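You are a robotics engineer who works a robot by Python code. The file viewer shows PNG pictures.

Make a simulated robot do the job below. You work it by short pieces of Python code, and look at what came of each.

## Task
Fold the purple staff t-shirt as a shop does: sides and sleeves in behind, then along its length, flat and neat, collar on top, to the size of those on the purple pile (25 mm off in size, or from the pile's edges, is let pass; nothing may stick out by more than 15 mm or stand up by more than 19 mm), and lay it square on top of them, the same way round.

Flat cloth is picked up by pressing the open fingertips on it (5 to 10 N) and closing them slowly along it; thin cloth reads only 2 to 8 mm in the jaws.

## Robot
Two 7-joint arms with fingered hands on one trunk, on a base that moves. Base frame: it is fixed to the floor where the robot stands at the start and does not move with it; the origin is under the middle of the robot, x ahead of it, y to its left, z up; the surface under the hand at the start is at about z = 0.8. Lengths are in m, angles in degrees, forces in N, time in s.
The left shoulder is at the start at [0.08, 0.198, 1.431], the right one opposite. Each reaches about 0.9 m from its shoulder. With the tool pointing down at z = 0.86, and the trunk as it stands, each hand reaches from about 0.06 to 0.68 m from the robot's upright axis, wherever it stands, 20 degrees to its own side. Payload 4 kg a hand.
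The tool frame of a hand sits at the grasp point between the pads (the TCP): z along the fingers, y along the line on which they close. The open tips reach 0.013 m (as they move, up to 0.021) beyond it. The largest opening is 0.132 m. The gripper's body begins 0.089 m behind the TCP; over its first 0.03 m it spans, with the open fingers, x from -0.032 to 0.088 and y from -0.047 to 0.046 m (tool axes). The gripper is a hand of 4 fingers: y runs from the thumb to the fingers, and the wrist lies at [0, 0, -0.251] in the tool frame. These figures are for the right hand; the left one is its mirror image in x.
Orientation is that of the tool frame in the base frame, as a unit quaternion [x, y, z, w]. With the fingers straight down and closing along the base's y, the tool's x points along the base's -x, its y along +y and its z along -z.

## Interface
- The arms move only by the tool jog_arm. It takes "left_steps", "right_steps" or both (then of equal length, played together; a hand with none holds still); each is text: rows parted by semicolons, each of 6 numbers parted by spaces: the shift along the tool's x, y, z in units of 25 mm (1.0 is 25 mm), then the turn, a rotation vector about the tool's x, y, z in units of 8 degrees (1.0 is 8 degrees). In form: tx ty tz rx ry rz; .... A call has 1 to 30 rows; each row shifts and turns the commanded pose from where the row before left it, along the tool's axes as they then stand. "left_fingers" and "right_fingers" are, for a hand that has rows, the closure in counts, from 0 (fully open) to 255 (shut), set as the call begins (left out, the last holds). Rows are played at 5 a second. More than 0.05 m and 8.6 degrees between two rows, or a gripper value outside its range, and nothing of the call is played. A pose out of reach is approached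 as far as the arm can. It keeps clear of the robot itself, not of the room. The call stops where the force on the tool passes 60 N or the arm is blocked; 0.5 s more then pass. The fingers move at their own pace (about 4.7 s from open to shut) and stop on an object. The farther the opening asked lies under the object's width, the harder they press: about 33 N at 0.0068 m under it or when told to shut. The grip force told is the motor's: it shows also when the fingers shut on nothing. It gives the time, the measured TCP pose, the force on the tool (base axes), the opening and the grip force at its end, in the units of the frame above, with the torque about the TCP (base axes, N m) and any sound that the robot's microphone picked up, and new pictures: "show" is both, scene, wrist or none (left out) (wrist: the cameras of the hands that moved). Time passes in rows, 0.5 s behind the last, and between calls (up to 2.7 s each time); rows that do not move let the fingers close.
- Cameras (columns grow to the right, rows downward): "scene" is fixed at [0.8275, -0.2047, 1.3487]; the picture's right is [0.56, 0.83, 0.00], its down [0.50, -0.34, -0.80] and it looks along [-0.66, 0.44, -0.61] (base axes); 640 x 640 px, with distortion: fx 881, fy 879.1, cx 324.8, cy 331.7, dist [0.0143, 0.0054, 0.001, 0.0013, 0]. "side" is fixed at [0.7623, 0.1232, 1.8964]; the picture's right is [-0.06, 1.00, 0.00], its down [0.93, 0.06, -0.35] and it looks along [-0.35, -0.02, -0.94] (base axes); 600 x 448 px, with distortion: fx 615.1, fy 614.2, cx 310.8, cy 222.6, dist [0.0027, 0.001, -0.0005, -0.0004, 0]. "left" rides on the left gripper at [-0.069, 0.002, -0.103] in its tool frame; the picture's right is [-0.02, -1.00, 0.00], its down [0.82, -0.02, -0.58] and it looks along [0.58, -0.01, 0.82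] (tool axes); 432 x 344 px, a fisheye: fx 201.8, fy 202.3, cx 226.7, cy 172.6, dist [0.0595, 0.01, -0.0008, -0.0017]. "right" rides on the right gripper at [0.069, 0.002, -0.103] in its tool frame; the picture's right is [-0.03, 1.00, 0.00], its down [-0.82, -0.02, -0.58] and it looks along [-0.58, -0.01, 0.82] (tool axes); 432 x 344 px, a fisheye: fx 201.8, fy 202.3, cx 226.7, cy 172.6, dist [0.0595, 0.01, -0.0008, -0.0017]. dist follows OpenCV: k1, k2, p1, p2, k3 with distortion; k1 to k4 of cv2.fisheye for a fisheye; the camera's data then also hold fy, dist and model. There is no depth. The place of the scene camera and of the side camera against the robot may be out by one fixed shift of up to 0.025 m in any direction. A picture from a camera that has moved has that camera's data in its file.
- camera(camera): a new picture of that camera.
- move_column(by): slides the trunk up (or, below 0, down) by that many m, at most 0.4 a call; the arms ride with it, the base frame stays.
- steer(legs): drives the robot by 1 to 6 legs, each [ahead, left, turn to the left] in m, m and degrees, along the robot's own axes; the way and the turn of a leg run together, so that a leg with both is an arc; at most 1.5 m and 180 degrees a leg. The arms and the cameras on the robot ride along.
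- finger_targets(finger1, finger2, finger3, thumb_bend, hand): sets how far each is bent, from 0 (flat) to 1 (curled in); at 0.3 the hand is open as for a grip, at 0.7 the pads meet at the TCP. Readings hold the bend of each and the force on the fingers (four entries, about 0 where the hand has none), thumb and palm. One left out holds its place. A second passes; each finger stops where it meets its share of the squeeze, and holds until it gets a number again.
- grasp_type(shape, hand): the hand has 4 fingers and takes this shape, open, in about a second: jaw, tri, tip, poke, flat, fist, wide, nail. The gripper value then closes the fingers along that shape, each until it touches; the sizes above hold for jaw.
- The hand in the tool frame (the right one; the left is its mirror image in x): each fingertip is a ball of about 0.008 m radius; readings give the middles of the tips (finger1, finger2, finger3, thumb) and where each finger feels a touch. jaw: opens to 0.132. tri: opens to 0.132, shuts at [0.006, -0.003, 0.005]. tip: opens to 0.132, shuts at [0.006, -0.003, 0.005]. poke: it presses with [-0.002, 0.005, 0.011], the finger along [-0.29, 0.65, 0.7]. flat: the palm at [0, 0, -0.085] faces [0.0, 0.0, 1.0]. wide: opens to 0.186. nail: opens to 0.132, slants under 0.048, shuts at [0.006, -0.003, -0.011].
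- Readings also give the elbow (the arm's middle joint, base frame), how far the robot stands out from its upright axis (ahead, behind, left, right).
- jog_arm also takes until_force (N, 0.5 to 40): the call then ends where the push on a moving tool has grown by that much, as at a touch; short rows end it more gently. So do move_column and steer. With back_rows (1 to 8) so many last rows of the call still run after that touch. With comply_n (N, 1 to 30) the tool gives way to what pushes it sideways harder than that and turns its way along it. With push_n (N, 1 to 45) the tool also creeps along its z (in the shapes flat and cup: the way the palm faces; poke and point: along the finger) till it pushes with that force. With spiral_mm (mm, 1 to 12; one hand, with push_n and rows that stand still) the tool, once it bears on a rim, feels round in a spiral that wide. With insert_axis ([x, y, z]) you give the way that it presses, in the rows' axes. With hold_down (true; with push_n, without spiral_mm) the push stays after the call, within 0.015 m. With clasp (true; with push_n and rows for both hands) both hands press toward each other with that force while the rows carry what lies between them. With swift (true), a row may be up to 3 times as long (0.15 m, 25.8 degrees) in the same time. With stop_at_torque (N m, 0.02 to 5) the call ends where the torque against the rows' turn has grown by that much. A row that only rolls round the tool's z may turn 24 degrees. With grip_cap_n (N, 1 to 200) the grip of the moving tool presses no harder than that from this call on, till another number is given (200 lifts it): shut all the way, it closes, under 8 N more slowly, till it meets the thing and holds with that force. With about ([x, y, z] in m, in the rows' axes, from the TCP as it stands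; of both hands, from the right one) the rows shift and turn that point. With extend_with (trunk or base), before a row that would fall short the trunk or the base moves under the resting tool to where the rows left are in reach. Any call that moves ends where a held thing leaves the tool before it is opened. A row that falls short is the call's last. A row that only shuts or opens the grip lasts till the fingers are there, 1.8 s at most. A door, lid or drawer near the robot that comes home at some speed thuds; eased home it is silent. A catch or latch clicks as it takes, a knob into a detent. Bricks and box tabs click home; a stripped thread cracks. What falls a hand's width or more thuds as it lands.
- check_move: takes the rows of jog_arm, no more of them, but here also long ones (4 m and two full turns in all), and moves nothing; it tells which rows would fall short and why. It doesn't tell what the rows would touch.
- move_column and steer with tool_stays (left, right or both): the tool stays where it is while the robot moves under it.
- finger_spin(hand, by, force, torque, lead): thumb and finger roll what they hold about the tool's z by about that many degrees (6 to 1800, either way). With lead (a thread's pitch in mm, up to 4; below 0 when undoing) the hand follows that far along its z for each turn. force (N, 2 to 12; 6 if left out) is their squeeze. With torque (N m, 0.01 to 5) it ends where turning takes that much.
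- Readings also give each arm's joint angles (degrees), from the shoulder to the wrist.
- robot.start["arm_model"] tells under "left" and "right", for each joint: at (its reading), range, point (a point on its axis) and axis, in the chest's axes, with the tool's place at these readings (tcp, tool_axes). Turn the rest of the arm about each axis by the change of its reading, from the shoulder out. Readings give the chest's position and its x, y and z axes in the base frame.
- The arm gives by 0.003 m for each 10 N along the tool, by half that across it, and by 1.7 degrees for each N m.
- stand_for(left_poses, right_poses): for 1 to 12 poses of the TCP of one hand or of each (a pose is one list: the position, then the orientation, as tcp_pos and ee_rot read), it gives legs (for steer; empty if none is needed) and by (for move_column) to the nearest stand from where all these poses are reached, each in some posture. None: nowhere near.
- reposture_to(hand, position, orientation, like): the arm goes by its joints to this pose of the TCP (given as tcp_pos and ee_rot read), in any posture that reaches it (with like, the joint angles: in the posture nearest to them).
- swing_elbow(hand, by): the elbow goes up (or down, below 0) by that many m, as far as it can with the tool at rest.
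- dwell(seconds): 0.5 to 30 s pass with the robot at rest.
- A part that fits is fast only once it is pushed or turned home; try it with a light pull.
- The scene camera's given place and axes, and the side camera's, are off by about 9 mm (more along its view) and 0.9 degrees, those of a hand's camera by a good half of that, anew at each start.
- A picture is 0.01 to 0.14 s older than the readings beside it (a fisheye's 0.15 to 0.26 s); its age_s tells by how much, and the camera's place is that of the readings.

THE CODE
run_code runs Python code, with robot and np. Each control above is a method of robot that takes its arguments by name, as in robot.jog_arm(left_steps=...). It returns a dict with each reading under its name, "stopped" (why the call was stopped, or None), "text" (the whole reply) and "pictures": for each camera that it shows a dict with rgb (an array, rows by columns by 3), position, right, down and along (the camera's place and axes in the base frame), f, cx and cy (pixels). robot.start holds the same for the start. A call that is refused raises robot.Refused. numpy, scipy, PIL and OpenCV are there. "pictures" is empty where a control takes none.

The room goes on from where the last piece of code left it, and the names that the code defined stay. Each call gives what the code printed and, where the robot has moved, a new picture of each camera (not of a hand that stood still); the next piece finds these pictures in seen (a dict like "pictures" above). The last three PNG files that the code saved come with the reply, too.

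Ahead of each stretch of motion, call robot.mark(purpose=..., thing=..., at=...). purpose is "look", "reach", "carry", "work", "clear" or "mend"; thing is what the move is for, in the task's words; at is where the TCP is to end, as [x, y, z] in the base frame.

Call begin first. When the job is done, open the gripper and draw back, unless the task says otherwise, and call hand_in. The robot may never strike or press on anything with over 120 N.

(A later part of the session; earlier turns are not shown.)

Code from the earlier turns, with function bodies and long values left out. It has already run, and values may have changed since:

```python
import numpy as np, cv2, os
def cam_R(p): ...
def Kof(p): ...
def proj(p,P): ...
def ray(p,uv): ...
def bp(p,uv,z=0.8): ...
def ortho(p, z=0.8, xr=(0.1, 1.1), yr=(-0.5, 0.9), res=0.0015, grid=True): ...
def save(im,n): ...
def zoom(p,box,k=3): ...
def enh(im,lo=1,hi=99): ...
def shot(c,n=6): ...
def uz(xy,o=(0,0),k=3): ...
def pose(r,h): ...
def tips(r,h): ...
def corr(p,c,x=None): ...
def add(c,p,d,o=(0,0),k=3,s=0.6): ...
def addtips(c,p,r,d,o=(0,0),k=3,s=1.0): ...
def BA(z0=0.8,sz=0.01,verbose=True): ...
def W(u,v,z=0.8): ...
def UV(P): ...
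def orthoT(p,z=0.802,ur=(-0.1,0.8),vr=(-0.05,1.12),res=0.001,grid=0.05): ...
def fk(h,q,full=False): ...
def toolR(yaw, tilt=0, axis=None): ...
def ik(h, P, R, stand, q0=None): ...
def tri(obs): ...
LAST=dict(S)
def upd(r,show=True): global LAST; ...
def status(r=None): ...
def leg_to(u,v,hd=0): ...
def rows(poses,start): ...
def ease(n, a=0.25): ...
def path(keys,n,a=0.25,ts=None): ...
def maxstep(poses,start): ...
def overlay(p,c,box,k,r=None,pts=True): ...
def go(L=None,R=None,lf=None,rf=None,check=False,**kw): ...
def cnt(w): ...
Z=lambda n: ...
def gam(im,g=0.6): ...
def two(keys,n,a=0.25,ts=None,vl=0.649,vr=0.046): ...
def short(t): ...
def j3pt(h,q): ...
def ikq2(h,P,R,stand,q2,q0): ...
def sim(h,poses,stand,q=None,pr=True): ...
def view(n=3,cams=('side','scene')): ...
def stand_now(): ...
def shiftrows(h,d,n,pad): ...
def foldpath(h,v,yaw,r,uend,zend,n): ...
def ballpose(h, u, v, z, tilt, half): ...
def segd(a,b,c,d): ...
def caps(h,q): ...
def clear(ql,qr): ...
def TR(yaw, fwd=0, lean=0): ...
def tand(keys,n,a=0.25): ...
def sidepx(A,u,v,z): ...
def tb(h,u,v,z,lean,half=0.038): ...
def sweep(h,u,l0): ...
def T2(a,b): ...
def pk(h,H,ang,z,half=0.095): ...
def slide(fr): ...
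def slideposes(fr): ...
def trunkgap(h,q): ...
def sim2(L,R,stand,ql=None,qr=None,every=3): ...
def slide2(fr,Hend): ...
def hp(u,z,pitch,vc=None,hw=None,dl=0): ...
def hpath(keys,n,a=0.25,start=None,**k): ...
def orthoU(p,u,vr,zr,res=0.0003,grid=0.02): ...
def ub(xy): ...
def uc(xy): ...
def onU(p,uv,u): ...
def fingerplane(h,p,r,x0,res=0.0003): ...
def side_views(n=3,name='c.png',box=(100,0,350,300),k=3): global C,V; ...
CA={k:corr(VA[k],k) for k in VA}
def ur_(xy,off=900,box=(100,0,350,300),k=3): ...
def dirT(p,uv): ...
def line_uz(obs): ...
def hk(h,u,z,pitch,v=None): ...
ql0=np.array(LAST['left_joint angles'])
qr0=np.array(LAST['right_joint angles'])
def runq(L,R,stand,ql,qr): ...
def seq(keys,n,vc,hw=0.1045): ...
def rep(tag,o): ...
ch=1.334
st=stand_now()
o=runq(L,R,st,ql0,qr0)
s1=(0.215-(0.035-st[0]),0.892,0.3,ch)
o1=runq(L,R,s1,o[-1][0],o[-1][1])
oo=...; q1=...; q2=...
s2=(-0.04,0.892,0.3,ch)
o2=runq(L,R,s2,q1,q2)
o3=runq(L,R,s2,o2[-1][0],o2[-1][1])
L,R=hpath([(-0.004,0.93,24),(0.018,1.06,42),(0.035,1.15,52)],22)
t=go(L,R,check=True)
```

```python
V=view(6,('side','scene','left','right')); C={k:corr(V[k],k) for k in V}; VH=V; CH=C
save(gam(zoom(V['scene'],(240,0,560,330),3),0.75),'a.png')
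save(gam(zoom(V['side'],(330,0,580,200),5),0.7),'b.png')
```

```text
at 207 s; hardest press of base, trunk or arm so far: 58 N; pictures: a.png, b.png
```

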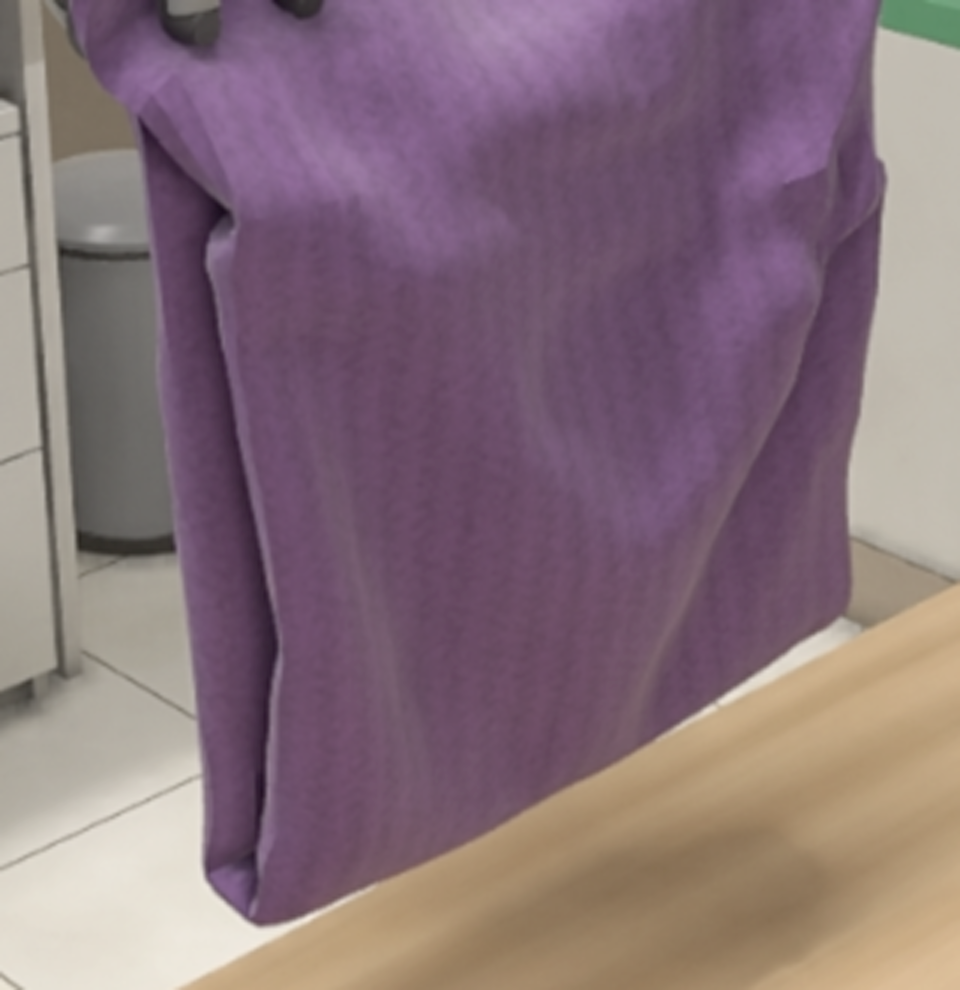

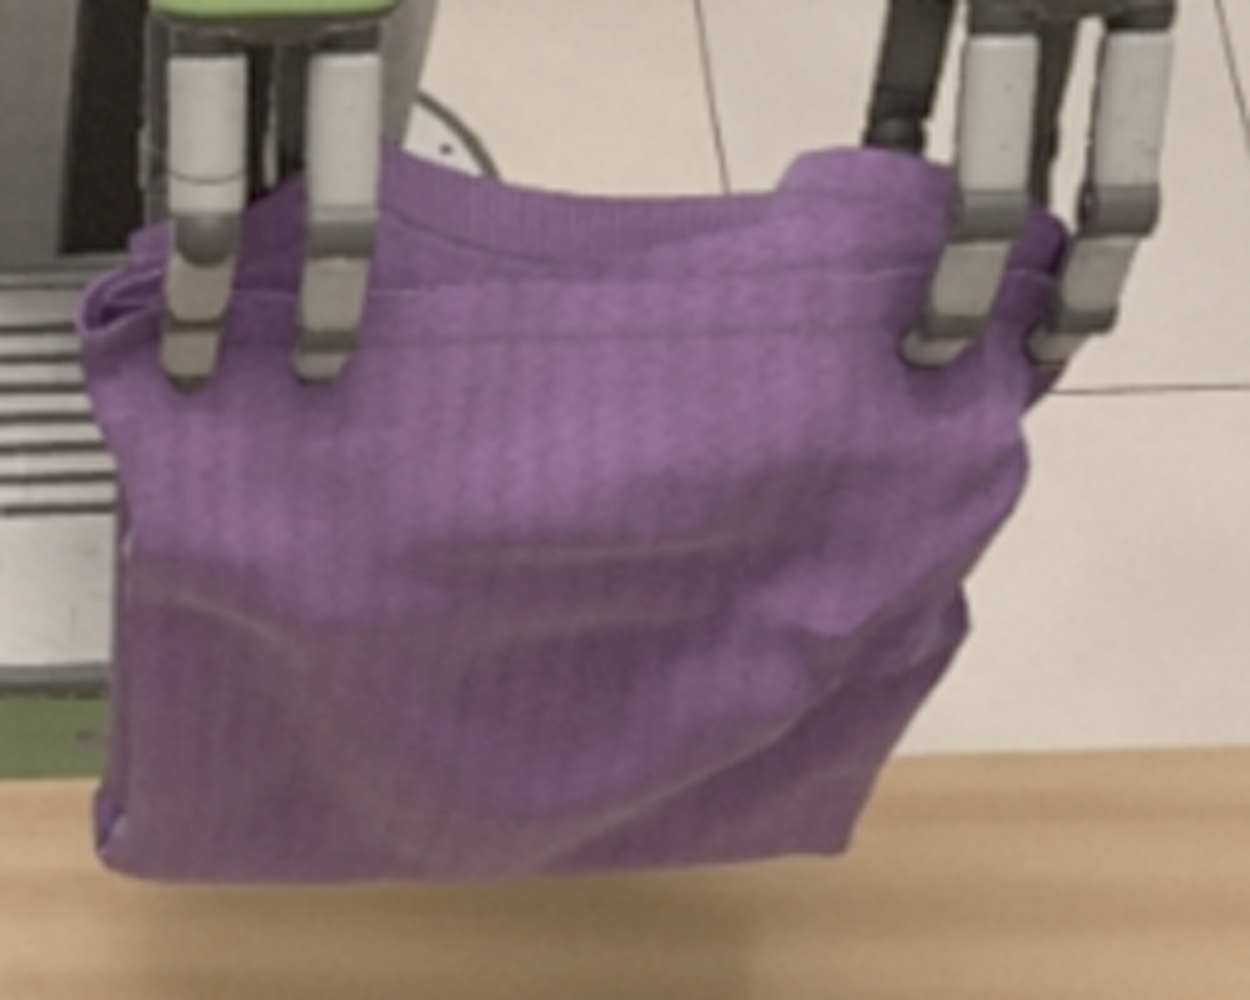

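```python
def T2(*obs):
    P=tri(list(obs)); P=P[0] if isinstance(P,tuple) else P
    return np.round(UV(P),4),[np.round(proj(c,P)[0]-np.array(uv),1).tolist() for c,uv in obs]
sc=lambda xy: uz(xy,(240,0),3); sd=lambda xy: uz(xy,(330,0),5)
print('fold R far', T2((C['scene'],sc((255,918))),(C['side'],sd((105,862)))))
print('fold R near',T2((C['scene'],sc((208,872))),(C['side'],sd((98,808)))))
print('fold L',T2((C['scene'],sc((845,612))),(C['side'],sd((843,852)))))
print('kink L',T2((C['scene'],sc((885,175))),(C['side'],sd((968,622)))))
print('kink R',T2((C['scene'],sc((228,215))),(C['side'],sd((130,545)))))
print('small pleat',T2((C['scene'],sc((785,182))),(C['side'],sd((795,628)))))
rr=lambda xy: ur_(xy,688,(60,0,400,344),2); ll=lambda xy: ur_(xy,0,(60,0,400,344),2)
print('fold R near (right cam)',T2((C['scene'],sc((208,872))),(C['right'],rr((1228,520)))))
print('flap corner L',T2((C['left'],ll((442,492))),(C['side'],sd((800,157)))))
for h in ('left','right'): print(h,np.round([UV(p) for p in tips(LAST,h)],4).tolist())
```

```text
fold R far (array([0.0728, 0.406 , 0.88  ]), [[1.0, 0.4], [-0.3, -0.5]])
fold R near (array([0.0545, 0.4035, 0.8892]), [[1.8, 0.7], [-0.6, -0.8]])
fold L (array([0.0871, 0.6721, 0.8963]), [[-0.1, -0.0], [0.0, 0.1]])
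kink L (array([0.0844, 0.6656, 1.0562]), [[-0.5, -0.2], [0.2, 0.3]])
kink R (array([0.0778, 0.3981, 1.1094]), [[1.7, 0.7], [-0.6, -0.7]])
small pleat (array([0.0922, 0.6057, 1.0706]), [[0.1, 0.0], [-0.0, -0.0]])
fold R near (right cam) (array([0.0518, 0.4042, 0.8885]), [[0.6, -0.2], [0.2, -0.3]])
flap corner L (array([-0.0132,  0.5961,  1.1605]), [[-0.9, 2.5], [-0.7, 0.1]])
left [[0.0452, 0.6262, 1.1534], [0.0455, 0.6617, 1.152], [0.0337, 0.6621, 1.1396], [0.0325, 0.626, 1.1406]]
right [[0.0293, 0.4135, 1.1373], [0.0313, 0.4497, 1.1389], [0.0441, 0.4499, 1.1497], [0.0438, 0.4135, 1.1504]]
at 207 s; hardest press of base, trunk or arm so far: 58 N; pictures: none, as the robot has not moved
```

```python
st=stand_now()
cur=np.array(UV((pose(LAST,'left')[0]+pose(LAST,'right')[0])/2))
leg=leg_to(st[0]+0.183-cur[0], st[1]+0.897-cur[1], st[2]); print(leg)
robot.mark(purpose="carry", thing="folded purple t-shirt", at=[float(x) for x in W(0.183,0.897,1.15)])
r=robot.steer(legs=[leg]); upd(r)
V=view(4,('side','scene','left','right')); C={k:corr(V[k],k) for k in V}
save(np.hstack([np.rot90(gam(zoom(V[h],(40,0,400,344),2),0.7),-1) for h in ('left','right')]).copy(),'c.png')
```

```text
[0.14952800095092392, 0.3580061201774117, 0.0]
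t 209.6 stopped None
  left uvz [0.1829 1.0019 1.1497] F [-0.2, 1.2, 0.4] w 0.0 gf 32.8 ff [0.1, 0.0, 0.0, 0.1, 0.0, 0.1] q [-13, -10, 82, 64, 34, -122, 51]
  right uvz [0.1833 0.7904 1.1503] F [-2.1, 0.4, -2.7] w 0.0 gf 33.0 ff [0.0, 0.1, 0.1, 0.0, 0.0, 0.1] q [-15, -9, 81, 64, 128, 123, -32]
  base [-0.425  0.886] 0.2 chest z 1.3353
at 211 s; hardest press of base, trunk or arm so far: 58 N; pictures: scene, right, left, side, c.png
```

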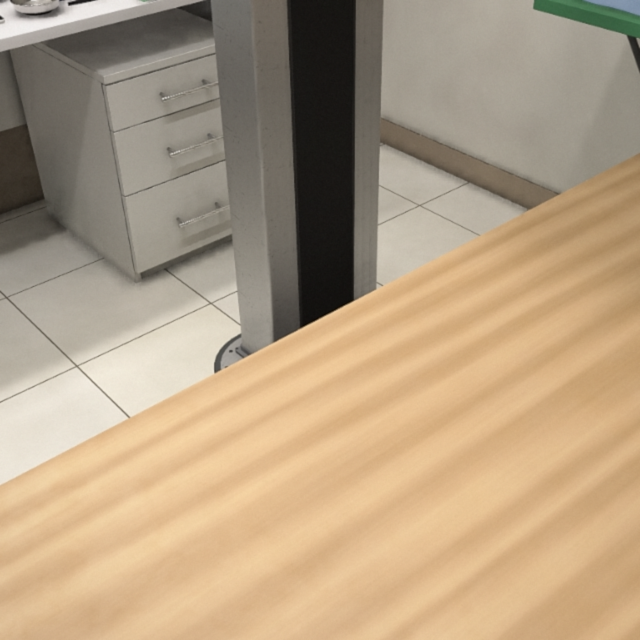

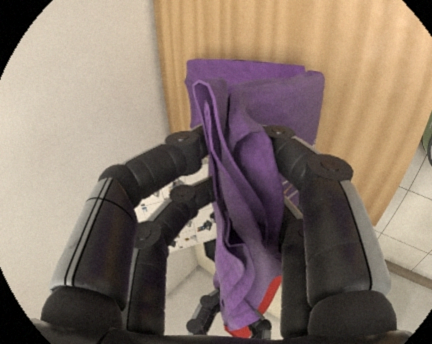

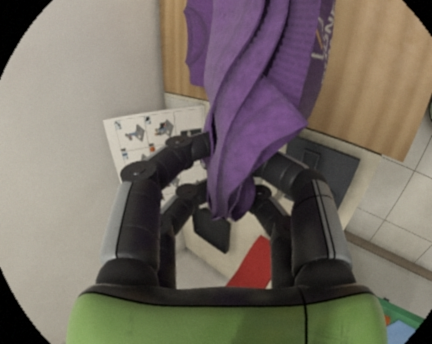

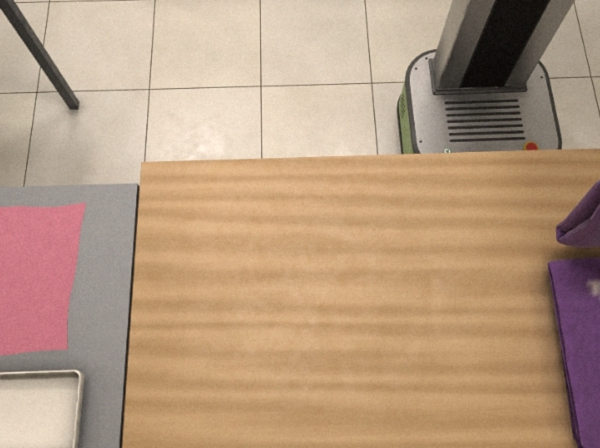

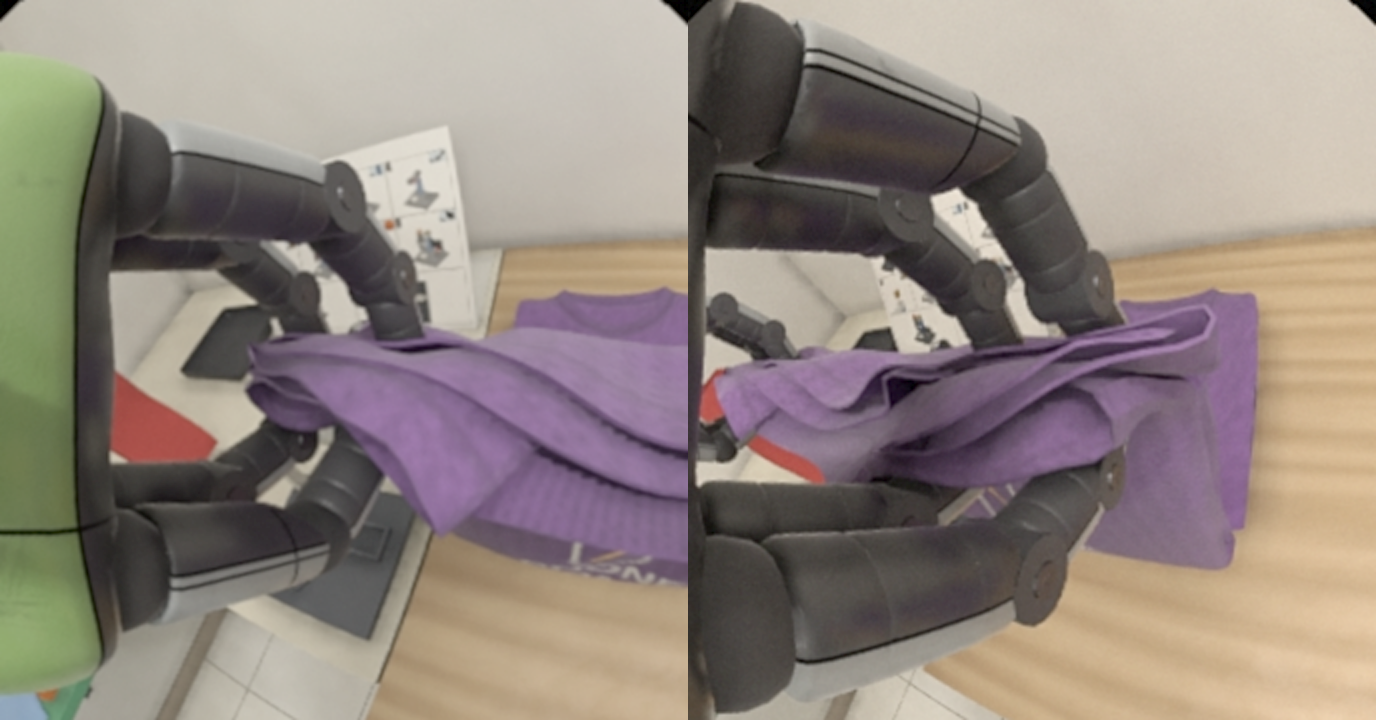

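```python
V=view(6,('side','left','right')); C={k:corr(V[k],k) for k in V}; VP=V; CP=C
ims=[orthoT(C[k],0.835,(0.15,0.65),(0.70,1.10),0.0007,0.02) for k in ('side','right','left')]
save(gam(np.hstack(ims),0.75),'a.png')
save(gam(zoom(V['side'],(520,170,600,300),8),0.7),'b.png')
save(gam(zoom(V['right'],(170,40,350,170),6),0.7),'c.png')
```

```text
at 214 s; hardest press of base, trunk or arm so far: 58 N; pictures: a.png, b.png, c.png
```

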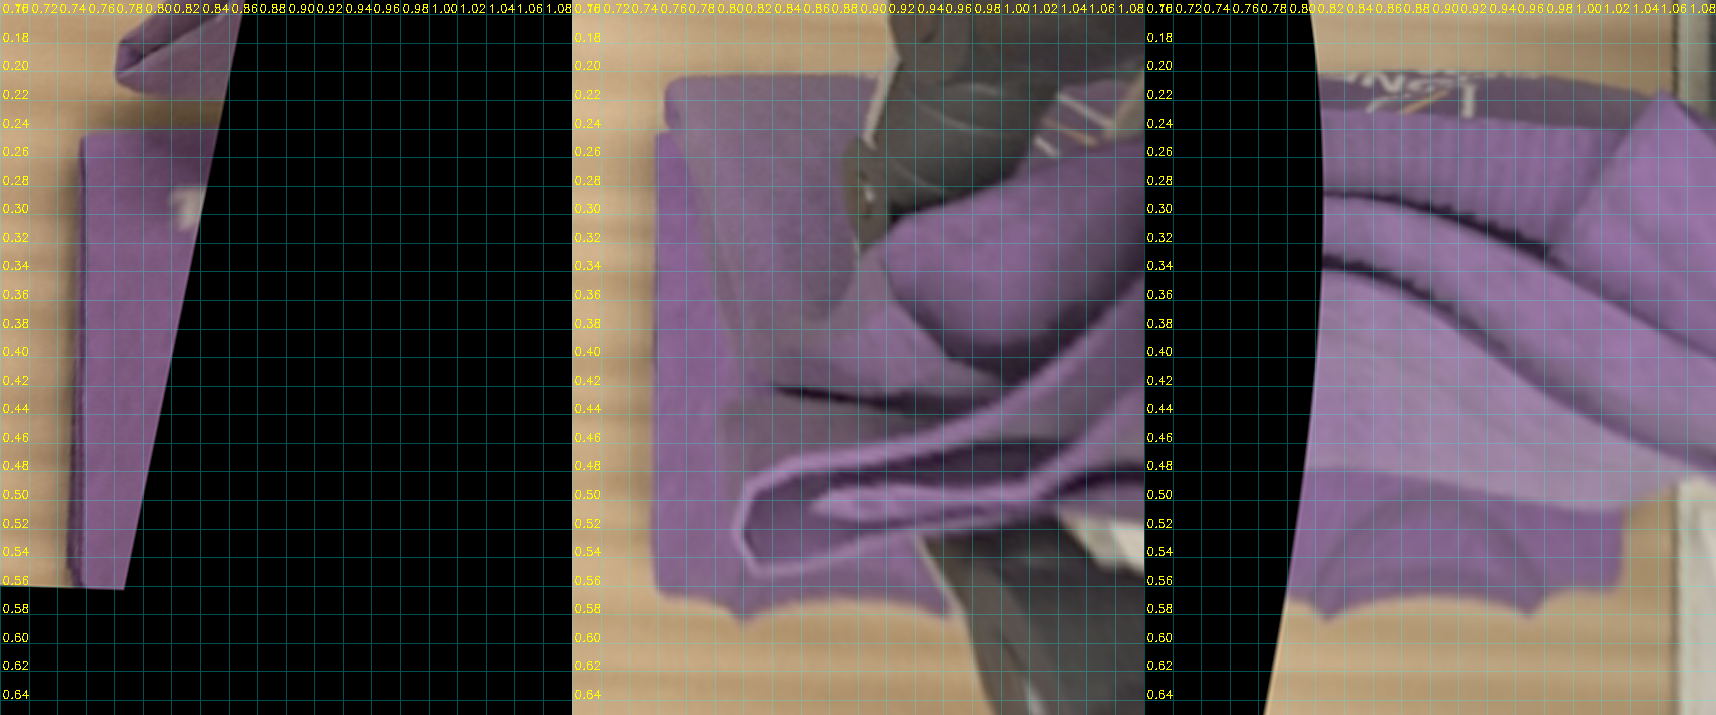

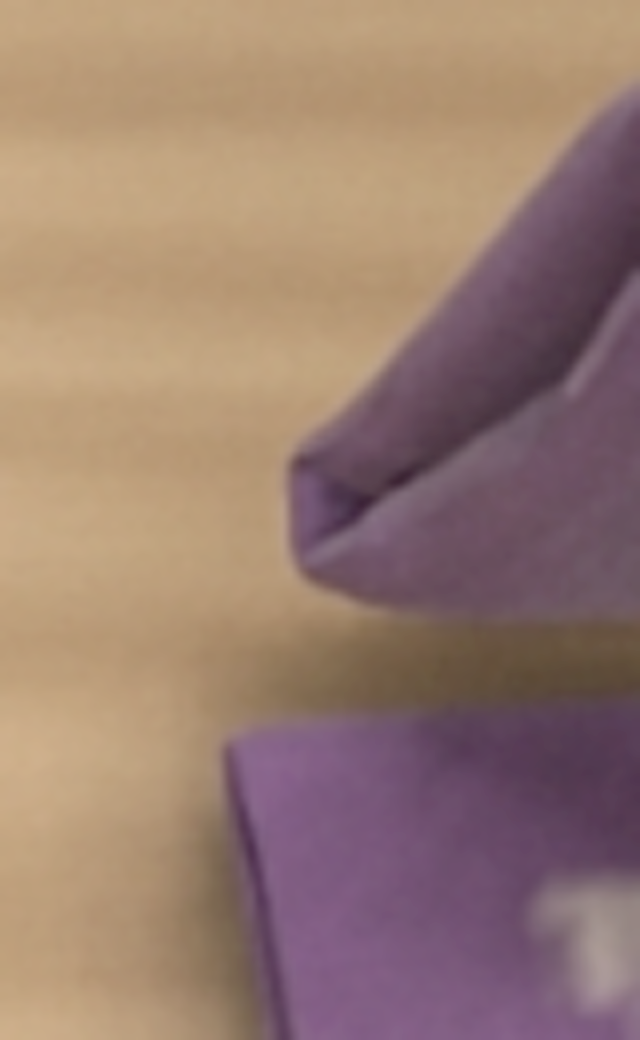

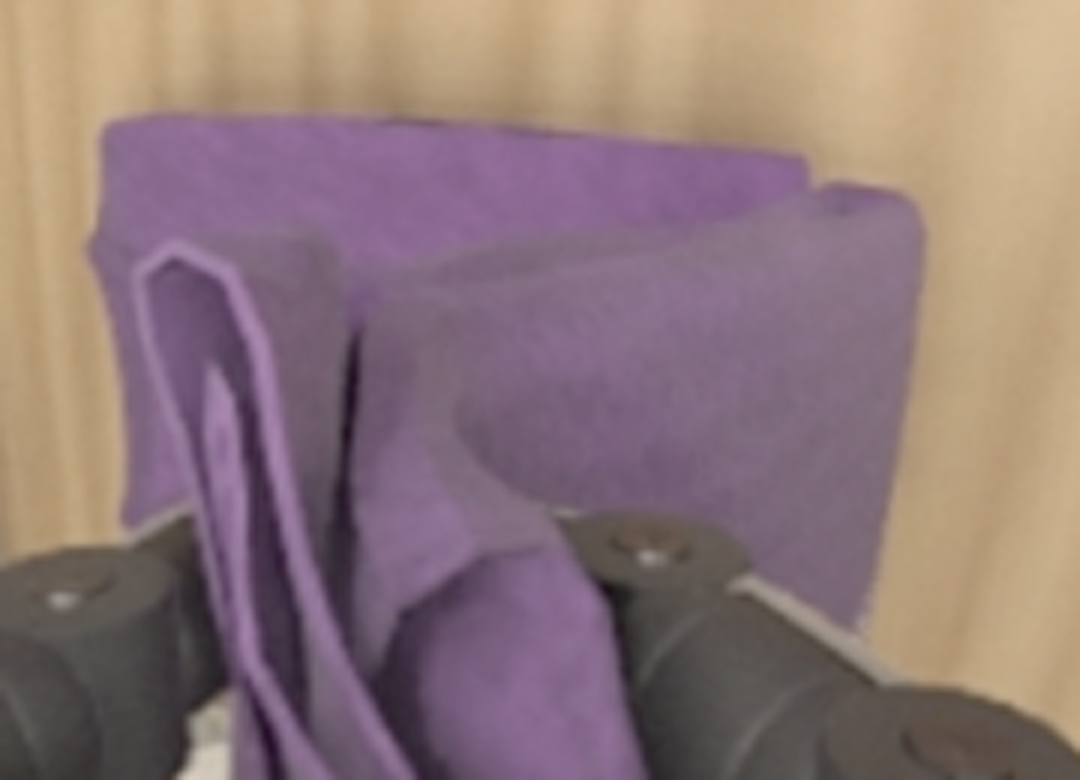

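```python
try:
    print('poster corner',T2((CA['right'],uc((547,18))),(CP['left'],ur_((447,127),0,(40,0,400,344),2))))
except Exception as e: print(e)
VC=0.8955; HW=0.1055
L,R=hpath([(0.188,1.108,53),(0.208,1.091,55),(0.262,1.083,58),(0.308,1.056,61),(0.350,1.015,65)],20)
print(maxstep(L,pose(LAST,'left')))
sim2(L,R,stand_now(),every=4)
t=go(L,R,check=True); print(short(t))
if 'every row is in reach' in t:
    robot.mark(purpose="carry", thing="folded purple t-shirt onto the purple pile", at=[float(x) for x in hp(0.51,0.862,100)[0][0]])
    r=go(L,R)
    V=view(4,('side','left','right')); C={k:corr(V[k],k) for k in V}
    save(np.hstack([np.rot90(gam(zoom(V[h],(40,0,400,344),2),0.7),-1) for h in ('left','right')]).copy(),'c.png')
    save(gam(zoom(V['side'],(500,200,600,448),4),0.7),'b.png')
```

```text
poster corner (array([0.6861, 1.0991, 1.0631]), [[0.3, 0.3], [-0.6, -0.4]])
(np.float64(0.015290523681425035), np.float64(1.0894741926696618))
   0 [-13, -9, 81, 64, 34, -121, 51] 0 [-15, -8, 80, 64, 129, 122, -31] 0 (0.071, 'cam', 'wrist') (0.079, 0.083)
   4 [-12, -10, 76, 64, 31, -116, 48] 0 [-15, -9, 75, 65, 132, 117, -28] 0 (0.07, 'cam', 'wrist') (0.078, 0.082)
   8 [-11, 5, 68, 51, 31, -112, 45] 0 [-13, 7, 66, 52, 136, 113, -27] 0 (0.07, 'cam', 'wrist') (0.108, 0.11)
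   12 [-9, 22, 55, 40, 29, -106, 42] 0 [-11, 23, 53, 41, 141, 106, -24] 0 (0.07, 'cam', 'wrist') (0.142, 0.142)
   16 [-8, 38, 39, 29, 26, -97, 37] 0 [-10, 39, 38, 30, 146, 97, -20] 0 (0.07, 'cam', 'wrist') (0.172, 0.172)
   19 [-8, 45, 32, 25, 24, -92, 35] 0 [-10, 46, 30, 26, 148, 93, -18] 0 (0.07, 'cam', 'wrist') (0.183, 0.182)
   worst arms 0.07 trunk 0.077
every row is in reach
t 218.6 stopped None
  left uvz [0.3499 1.0001 1.015 ] F [-1.1, 1.3, 0.7] w 0.0 gf 33.0 ff [0.1, 0.1, 0.0, 0.1, 0.0, 0.0] q [-8, 42, 36, 25, 24, -93, 36]
  right uvz [0.3503 0.7897 1.0146] F [-2.0, 0.3, -1.4] w 0.0 gf 32.6 ff [0.0, 0.0, 0.0, 0.0, 0.1, 0.1] q [-10, 43, 33, 28, 148, 94, -19]
  base [-0.425  0.886] 0.2 chest z 1.3353
at 219 s; hardest press of base, trunk or arm so far: 58 N; pictures: scene, right, left, side, c.png, b.png
```

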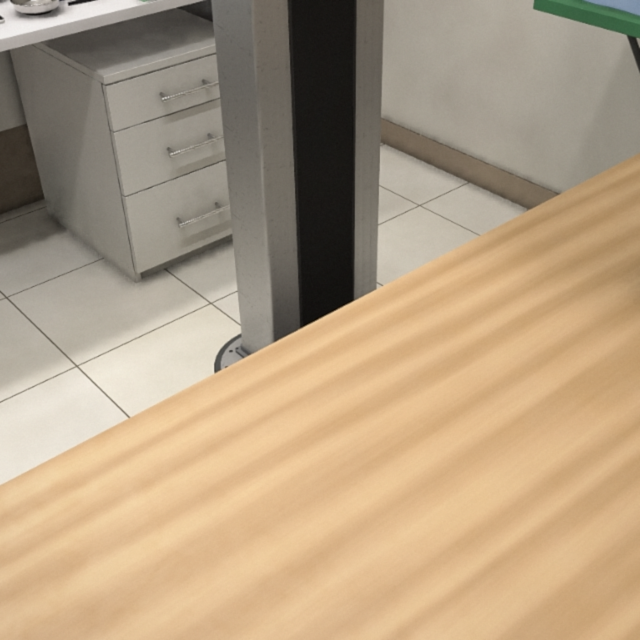

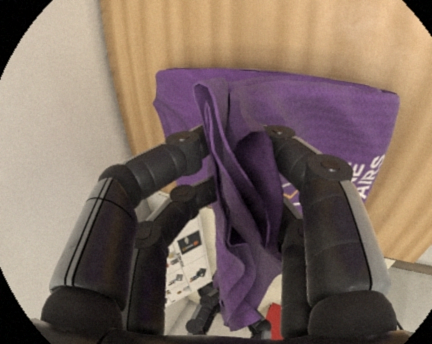

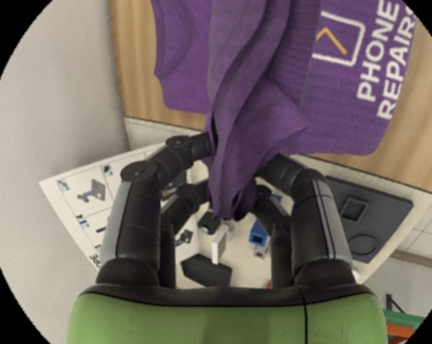

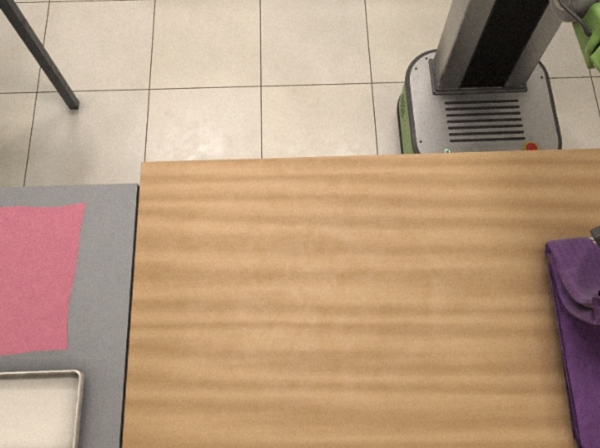

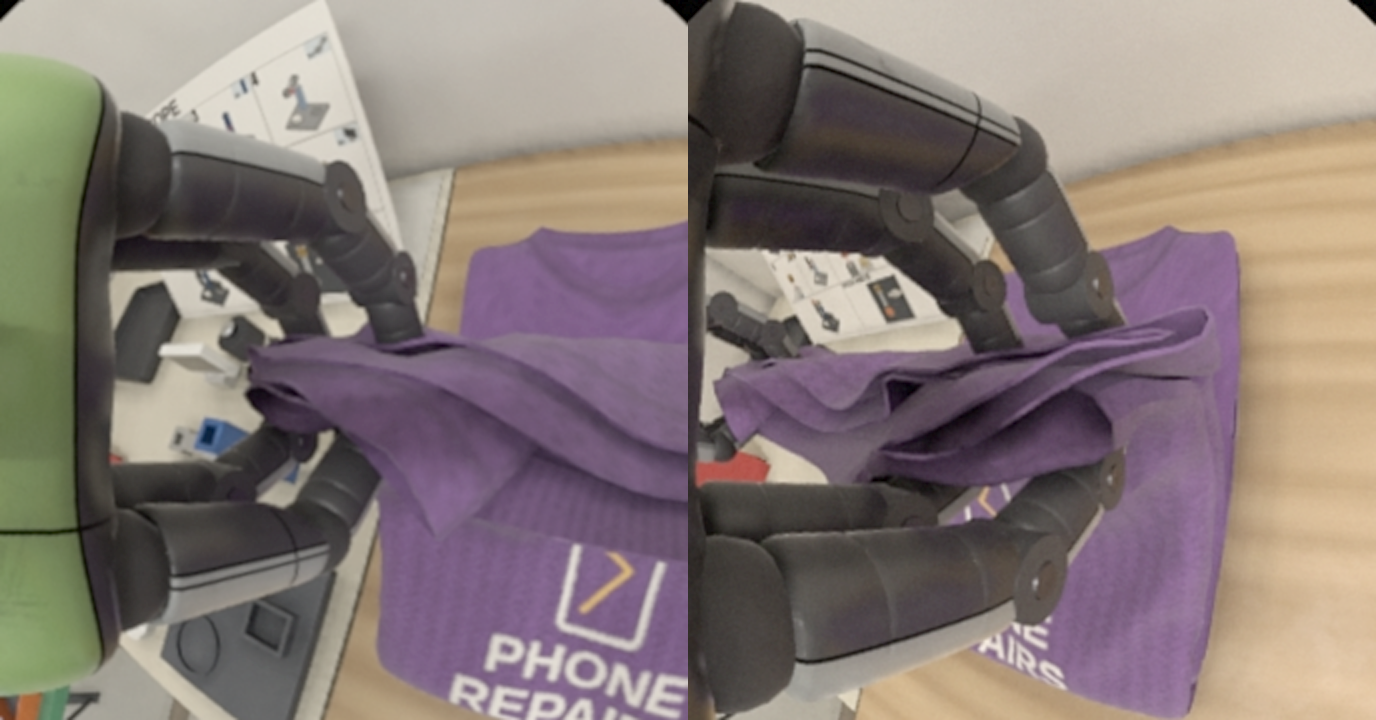

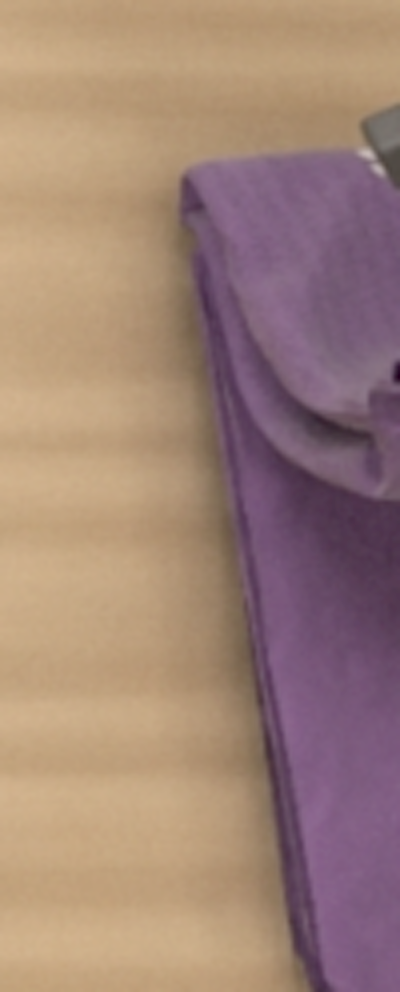

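```python
st=stand_now()
ql0=np.array(LAST['left_joint angles']); qr0=np.array(LAST['right_joint angles'])
PL,PR=pose(LAST,'left'),pose(LAST,'right')
q1,q2=ql0,qr0
for ub_ in np.linspace(st[0],-0.025,11):
    x=runq([PL],[PR],(ub_,0.892,0.2,st[3]),q1,q2); q1,q2=x[-1][:2]; rep(round(ub_,3),x)
ims=[orthoT(C[k],0.85,(0.15,0.65),(0.70,1.10),0.0007,0.02) for k in ('side','right','left')]
save(gam(np.hstack(ims),0.75),'a.png')
```

```text
-0.425 [-9, 45, 33, 23, 23, -91, 36] [-9, 45, 30, 27, 149, 93, -19] err 0.0004 (0.07, 'cam', 'wrist') 0.182
-0.385 [-9, 30, 46, 31, 27, -100, 39] [-10, 31, 43, 36, 145, 101, -22] err 0.0012 (0.07, 'cam', 'wrist') 0.156
-0.345 [-10, 17, 56, 39, 29, -106, 43] [-10, 18, 52, 43, 141, 108, -25] err 0.0009 (0.07, 'cam', 'wrist') 0.132
-0.305 [-11, 6, 64, 46, 31, -111, 46] [-11, 7, 59, 51, 138, 113, -27] err 0.0007 (0.07, 'cam', 'wrist') 0.109
-0.265 [-12, -5, 70, 53, 33, -115, 48] [-12, -3, 65, 58, 136, 117, -28] err 0.0006 (0.07, 'cam', 'wrist') 0.088
-0.225 [-13, -15, 75, 61, 34, -118, 51] [-13, -13, 70, 65, 133, 121, -30] err 0.0005 (0.07, 'cam', 'wrist') 0.068
-0.185 [-14, -26, 79, 69, 35, -120, 53] [-15, -23, 73, 73, 131, 123, -30] err 0.0005 (0.07, 'cam', 'wrist') 0.051
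-0.145 [-16, -36, 81, 78, 36, -122, 56] [-17, -32, 76, 81, 129, 126, -30] err 0.0005 (0.07, 'cam', 'wrist') 0.059
-0.105 [-18, -45, 82, 87, 35, -124, 58] [-19, -41, 77, 90, 127, 127, -29] err 0.0005 (0.07, 'cam', 'wrist') 0.072
-0.065 [-21, -54, 81, 96, 35, -124, 61] [-22, -50, 76, 99, 125, 128, -27] err 0.0005 (0.07, 'cam', 'wrist') 0.088
-0.025 [-25, -62, 79, 106, 33, -124, 64] [-26, -57, 74, 109, 123, 129, -24] err 0.0005 (0.07, 'cam', 'wrist') 0.107
at 219 s; hardest press of base, trunk or arm so far: 58 N; pictures: a.png
```

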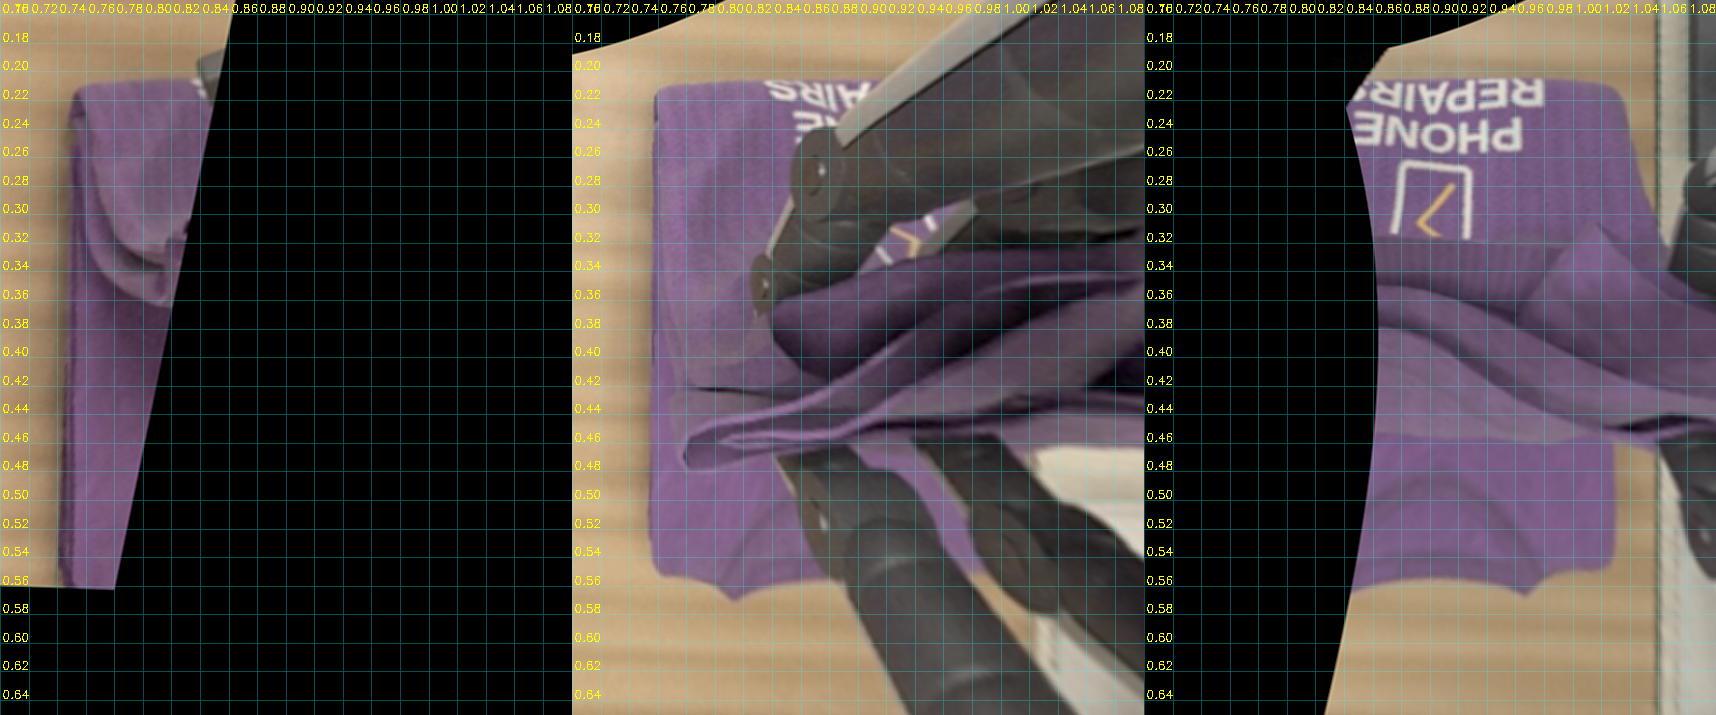

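```python
leg=leg_to(-0.03,0.891,st[2]); print(leg)
r=robot.steer(legs=[leg],tool_stays='both'); upd(r)
V=view(3,('side','left','right')); C={k:corr(V[k],k) for k in V}
ims=[orthoT(C[k],0.85,(0.15,0.65),(0.70,1.10),0.0007,0.02) for k in ('side','right','left')]
save(gam(np.hstack(ims),0.75),'a.png')
print(short(r['text'])[:400])
```

```text
[0.39495804625365166, 0.0036488399403589167, 0.0]
t 227.2 stopped None
  left uvz [0.3459 1.0002 1.0158] F [0.6, 2.1, 1.1] w 0.0 gf 33.5 ff [0.0, 0.1, 0.0, 0.0, 0.1, 0.1] q [-25, -64, 81, 105, 32, -122, 63]
  right uvz [0.3463 0.7886 1.0159] F [-0.4, 1.7, -3.4] w 0.0 gf 33.2 ff [0.0, 0.0, 0.0, 0.0, 0.0, 0.1] q [-26, -60, 78, 106, 124, 126, -22]
  base [-0.032  0.892] 0.2 chest z 1.3362
clock: 227.2 | left_tcp_pos: [0.4729, 0.7713, 1.0158] | left_ee_rot: [0.654, 0.725, 0.162, 0.146] | left_force: [0.6, 2.1, 1.1] | left_wrist_torque: [-0.14, 0.18, -0.12] | left_grip_width: 0.0 | left_grasp_force: 33.5 | left_shape: jaw | left_bend: [0.7, 0.7, 0.69, 0.7] | left_finger forces: [0.0, 0.1, 0.0, 0.0, 0.1, 0.1] | left_joint angles: [-25.1, -64.3, 81.4, 104.7, 31.6, -122.1, 63.3] | left_
at 227 s; hardest press of base, trunk or arm so far: 58 N; pictures: scene, right, left, side, a.png
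```

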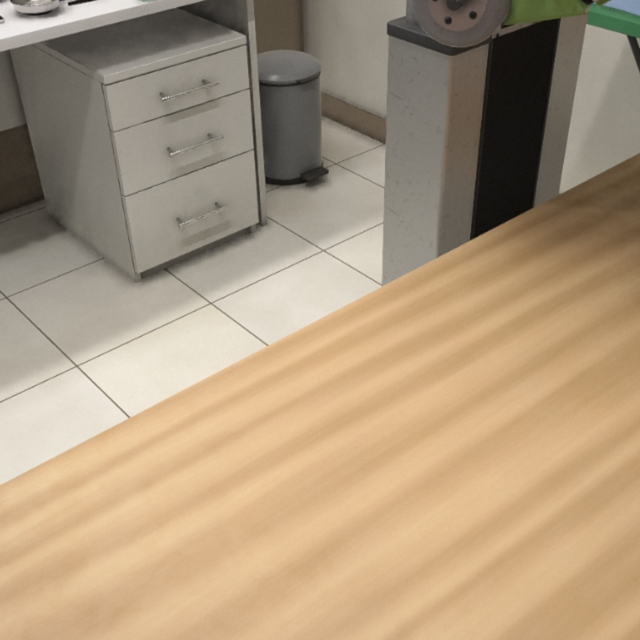

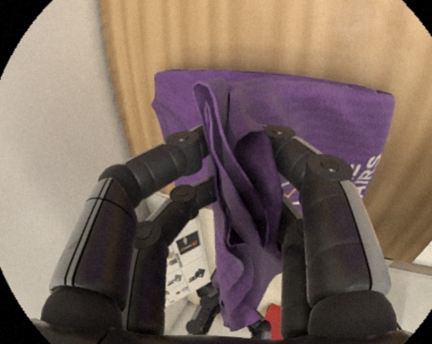

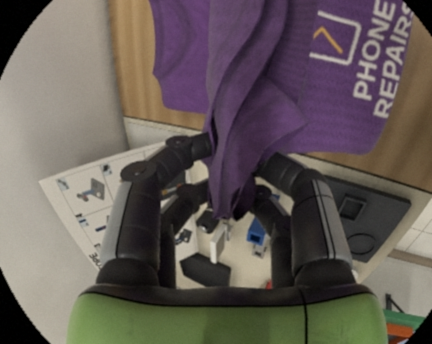

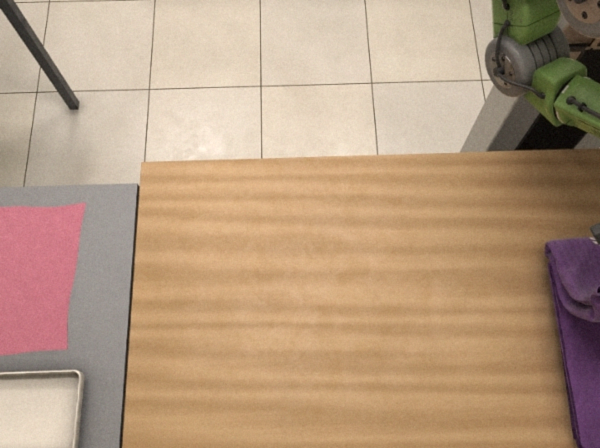

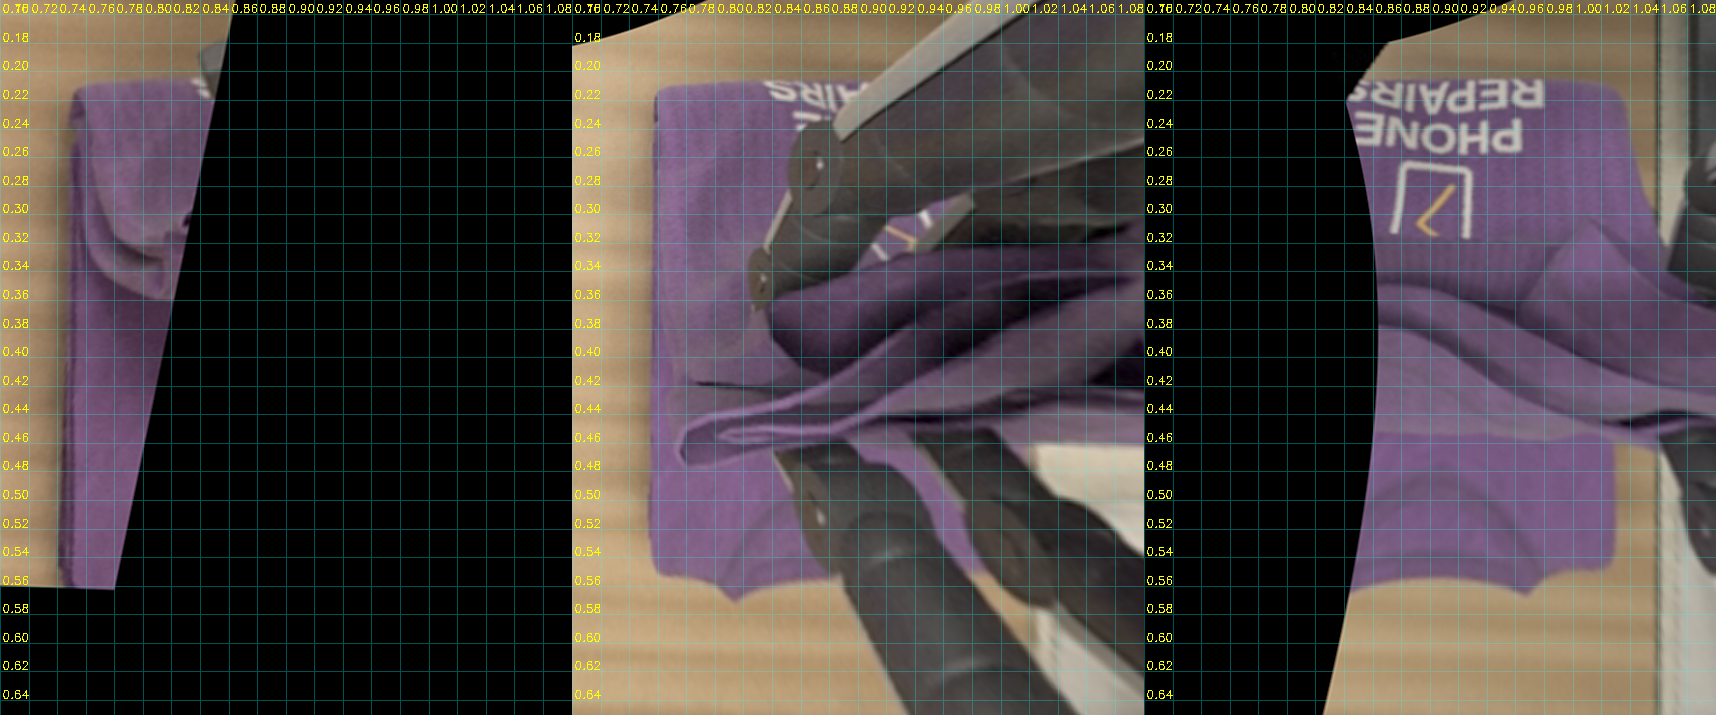

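```python
VC=0.8955; HW=0.1058
L,R=hpath([(0.40,0.965,78),(0.45,0.912,91),(0.487,0.877,102)],18)
print(maxstep(L,pose(LAST,'left')))
sim2(L,R,stand_now(),every=4)
t=go(L,R,check=True); print(short(t))
def look3(z=0.852,n=4):
    global V,C
    V=view(n,('side','left','right')); C={k:corr(V[k],k) for k in V}
    ims=[orthoT(C[k],z,(0.17,0.65),(0.70,1.10),0.0007,0.02) for k in ('side','right','left')]
    ims[0]=ims[0][:,:250]
    save(gam(np.hstack(ims),0.75),'a.png')
    save(np.hstack([np.rot90(gam(zoom(V[h],(20,0,420,344),2),0.7),-1) for h in ('left','right')]).copy(),'c.png')
    save(gam(zoom(V['side'],(500,220,600,448),4),0.7),'b.png')
if 'every row is in reach' in t:
    r=go(L,R)
    look3()
```

```text
(np.float64(0.013435425732991764), np.float64(2.897178263095189))
   0 [-25, -63, 82, 103, 32, -122, 63] 0 [-25, -60, 79, 104, 125, 126, -23] 0 (0.071, 'cam', 'wrist') (0.105, 0.106)
   4 [-19, -53, 86, 85, 40, -127, 62] 0 [-20, -50, 82, 87, 127, 130, -29] 0 (0.071, 'cam', 'wrist') (0.079, 0.081)
   8 [-15, -36, 85, 63, 46, -132, 62] 0 [-16, -33, 81, 66, 128, 135, -35] 0 (0.071, 'cam', 'wrist') (0.055, 0.057)
   12 [-12, -15, 75, 43, 50, -134, 62] 0 [-13, -14, 72, 47, 129, 136, -38] 0 (0.071, 'cam', 'wrist') (0.068, 0.072)
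   16 [-10, 7, 61, 27, 52, -134, 60] 0 [-11, 7, 58, 31, 131, 136, -40] 0 (0.071, 'cam', 'wrist') (0.11, 0.112)
   17 [-10, 9, 59, 26, 52, -134, 60] 0 [-11, 9, 56, 30, 131, 136, -40] 0 (0.071, 'cam', 'wrist') (0.115, 0.116)
   worst arms 0.071 trunk 0.049
every row is in reach
t 232.0 stopped None
  left uvz [0.4885 1.0012 0.8762] F [-1.4, 1.2, 1.1] w 0.0 gf 33.2 ff [0.0, 0.1, 0.1, 0.0, 0.0, 0.1] q [-10, 8, 61, 25, 51, -133, 59]
  right uvz [0.4878 0.79   0.8765] F [-0.3, 2.4, 0.9] w 0.0 gf 32.7 ff [0.0, 0.0, 0.1, 0.0, 0.0, 0.0] q [-11, 8, 57, 31, 131, 136, -40]
  base [-0.032  0.892] 0.2 chest z 1.3364
at 233 s; hardest press of base, trunk or arm so far: 58 N; pictures: scene, right, left, side, a.png, c.png, b.png
```

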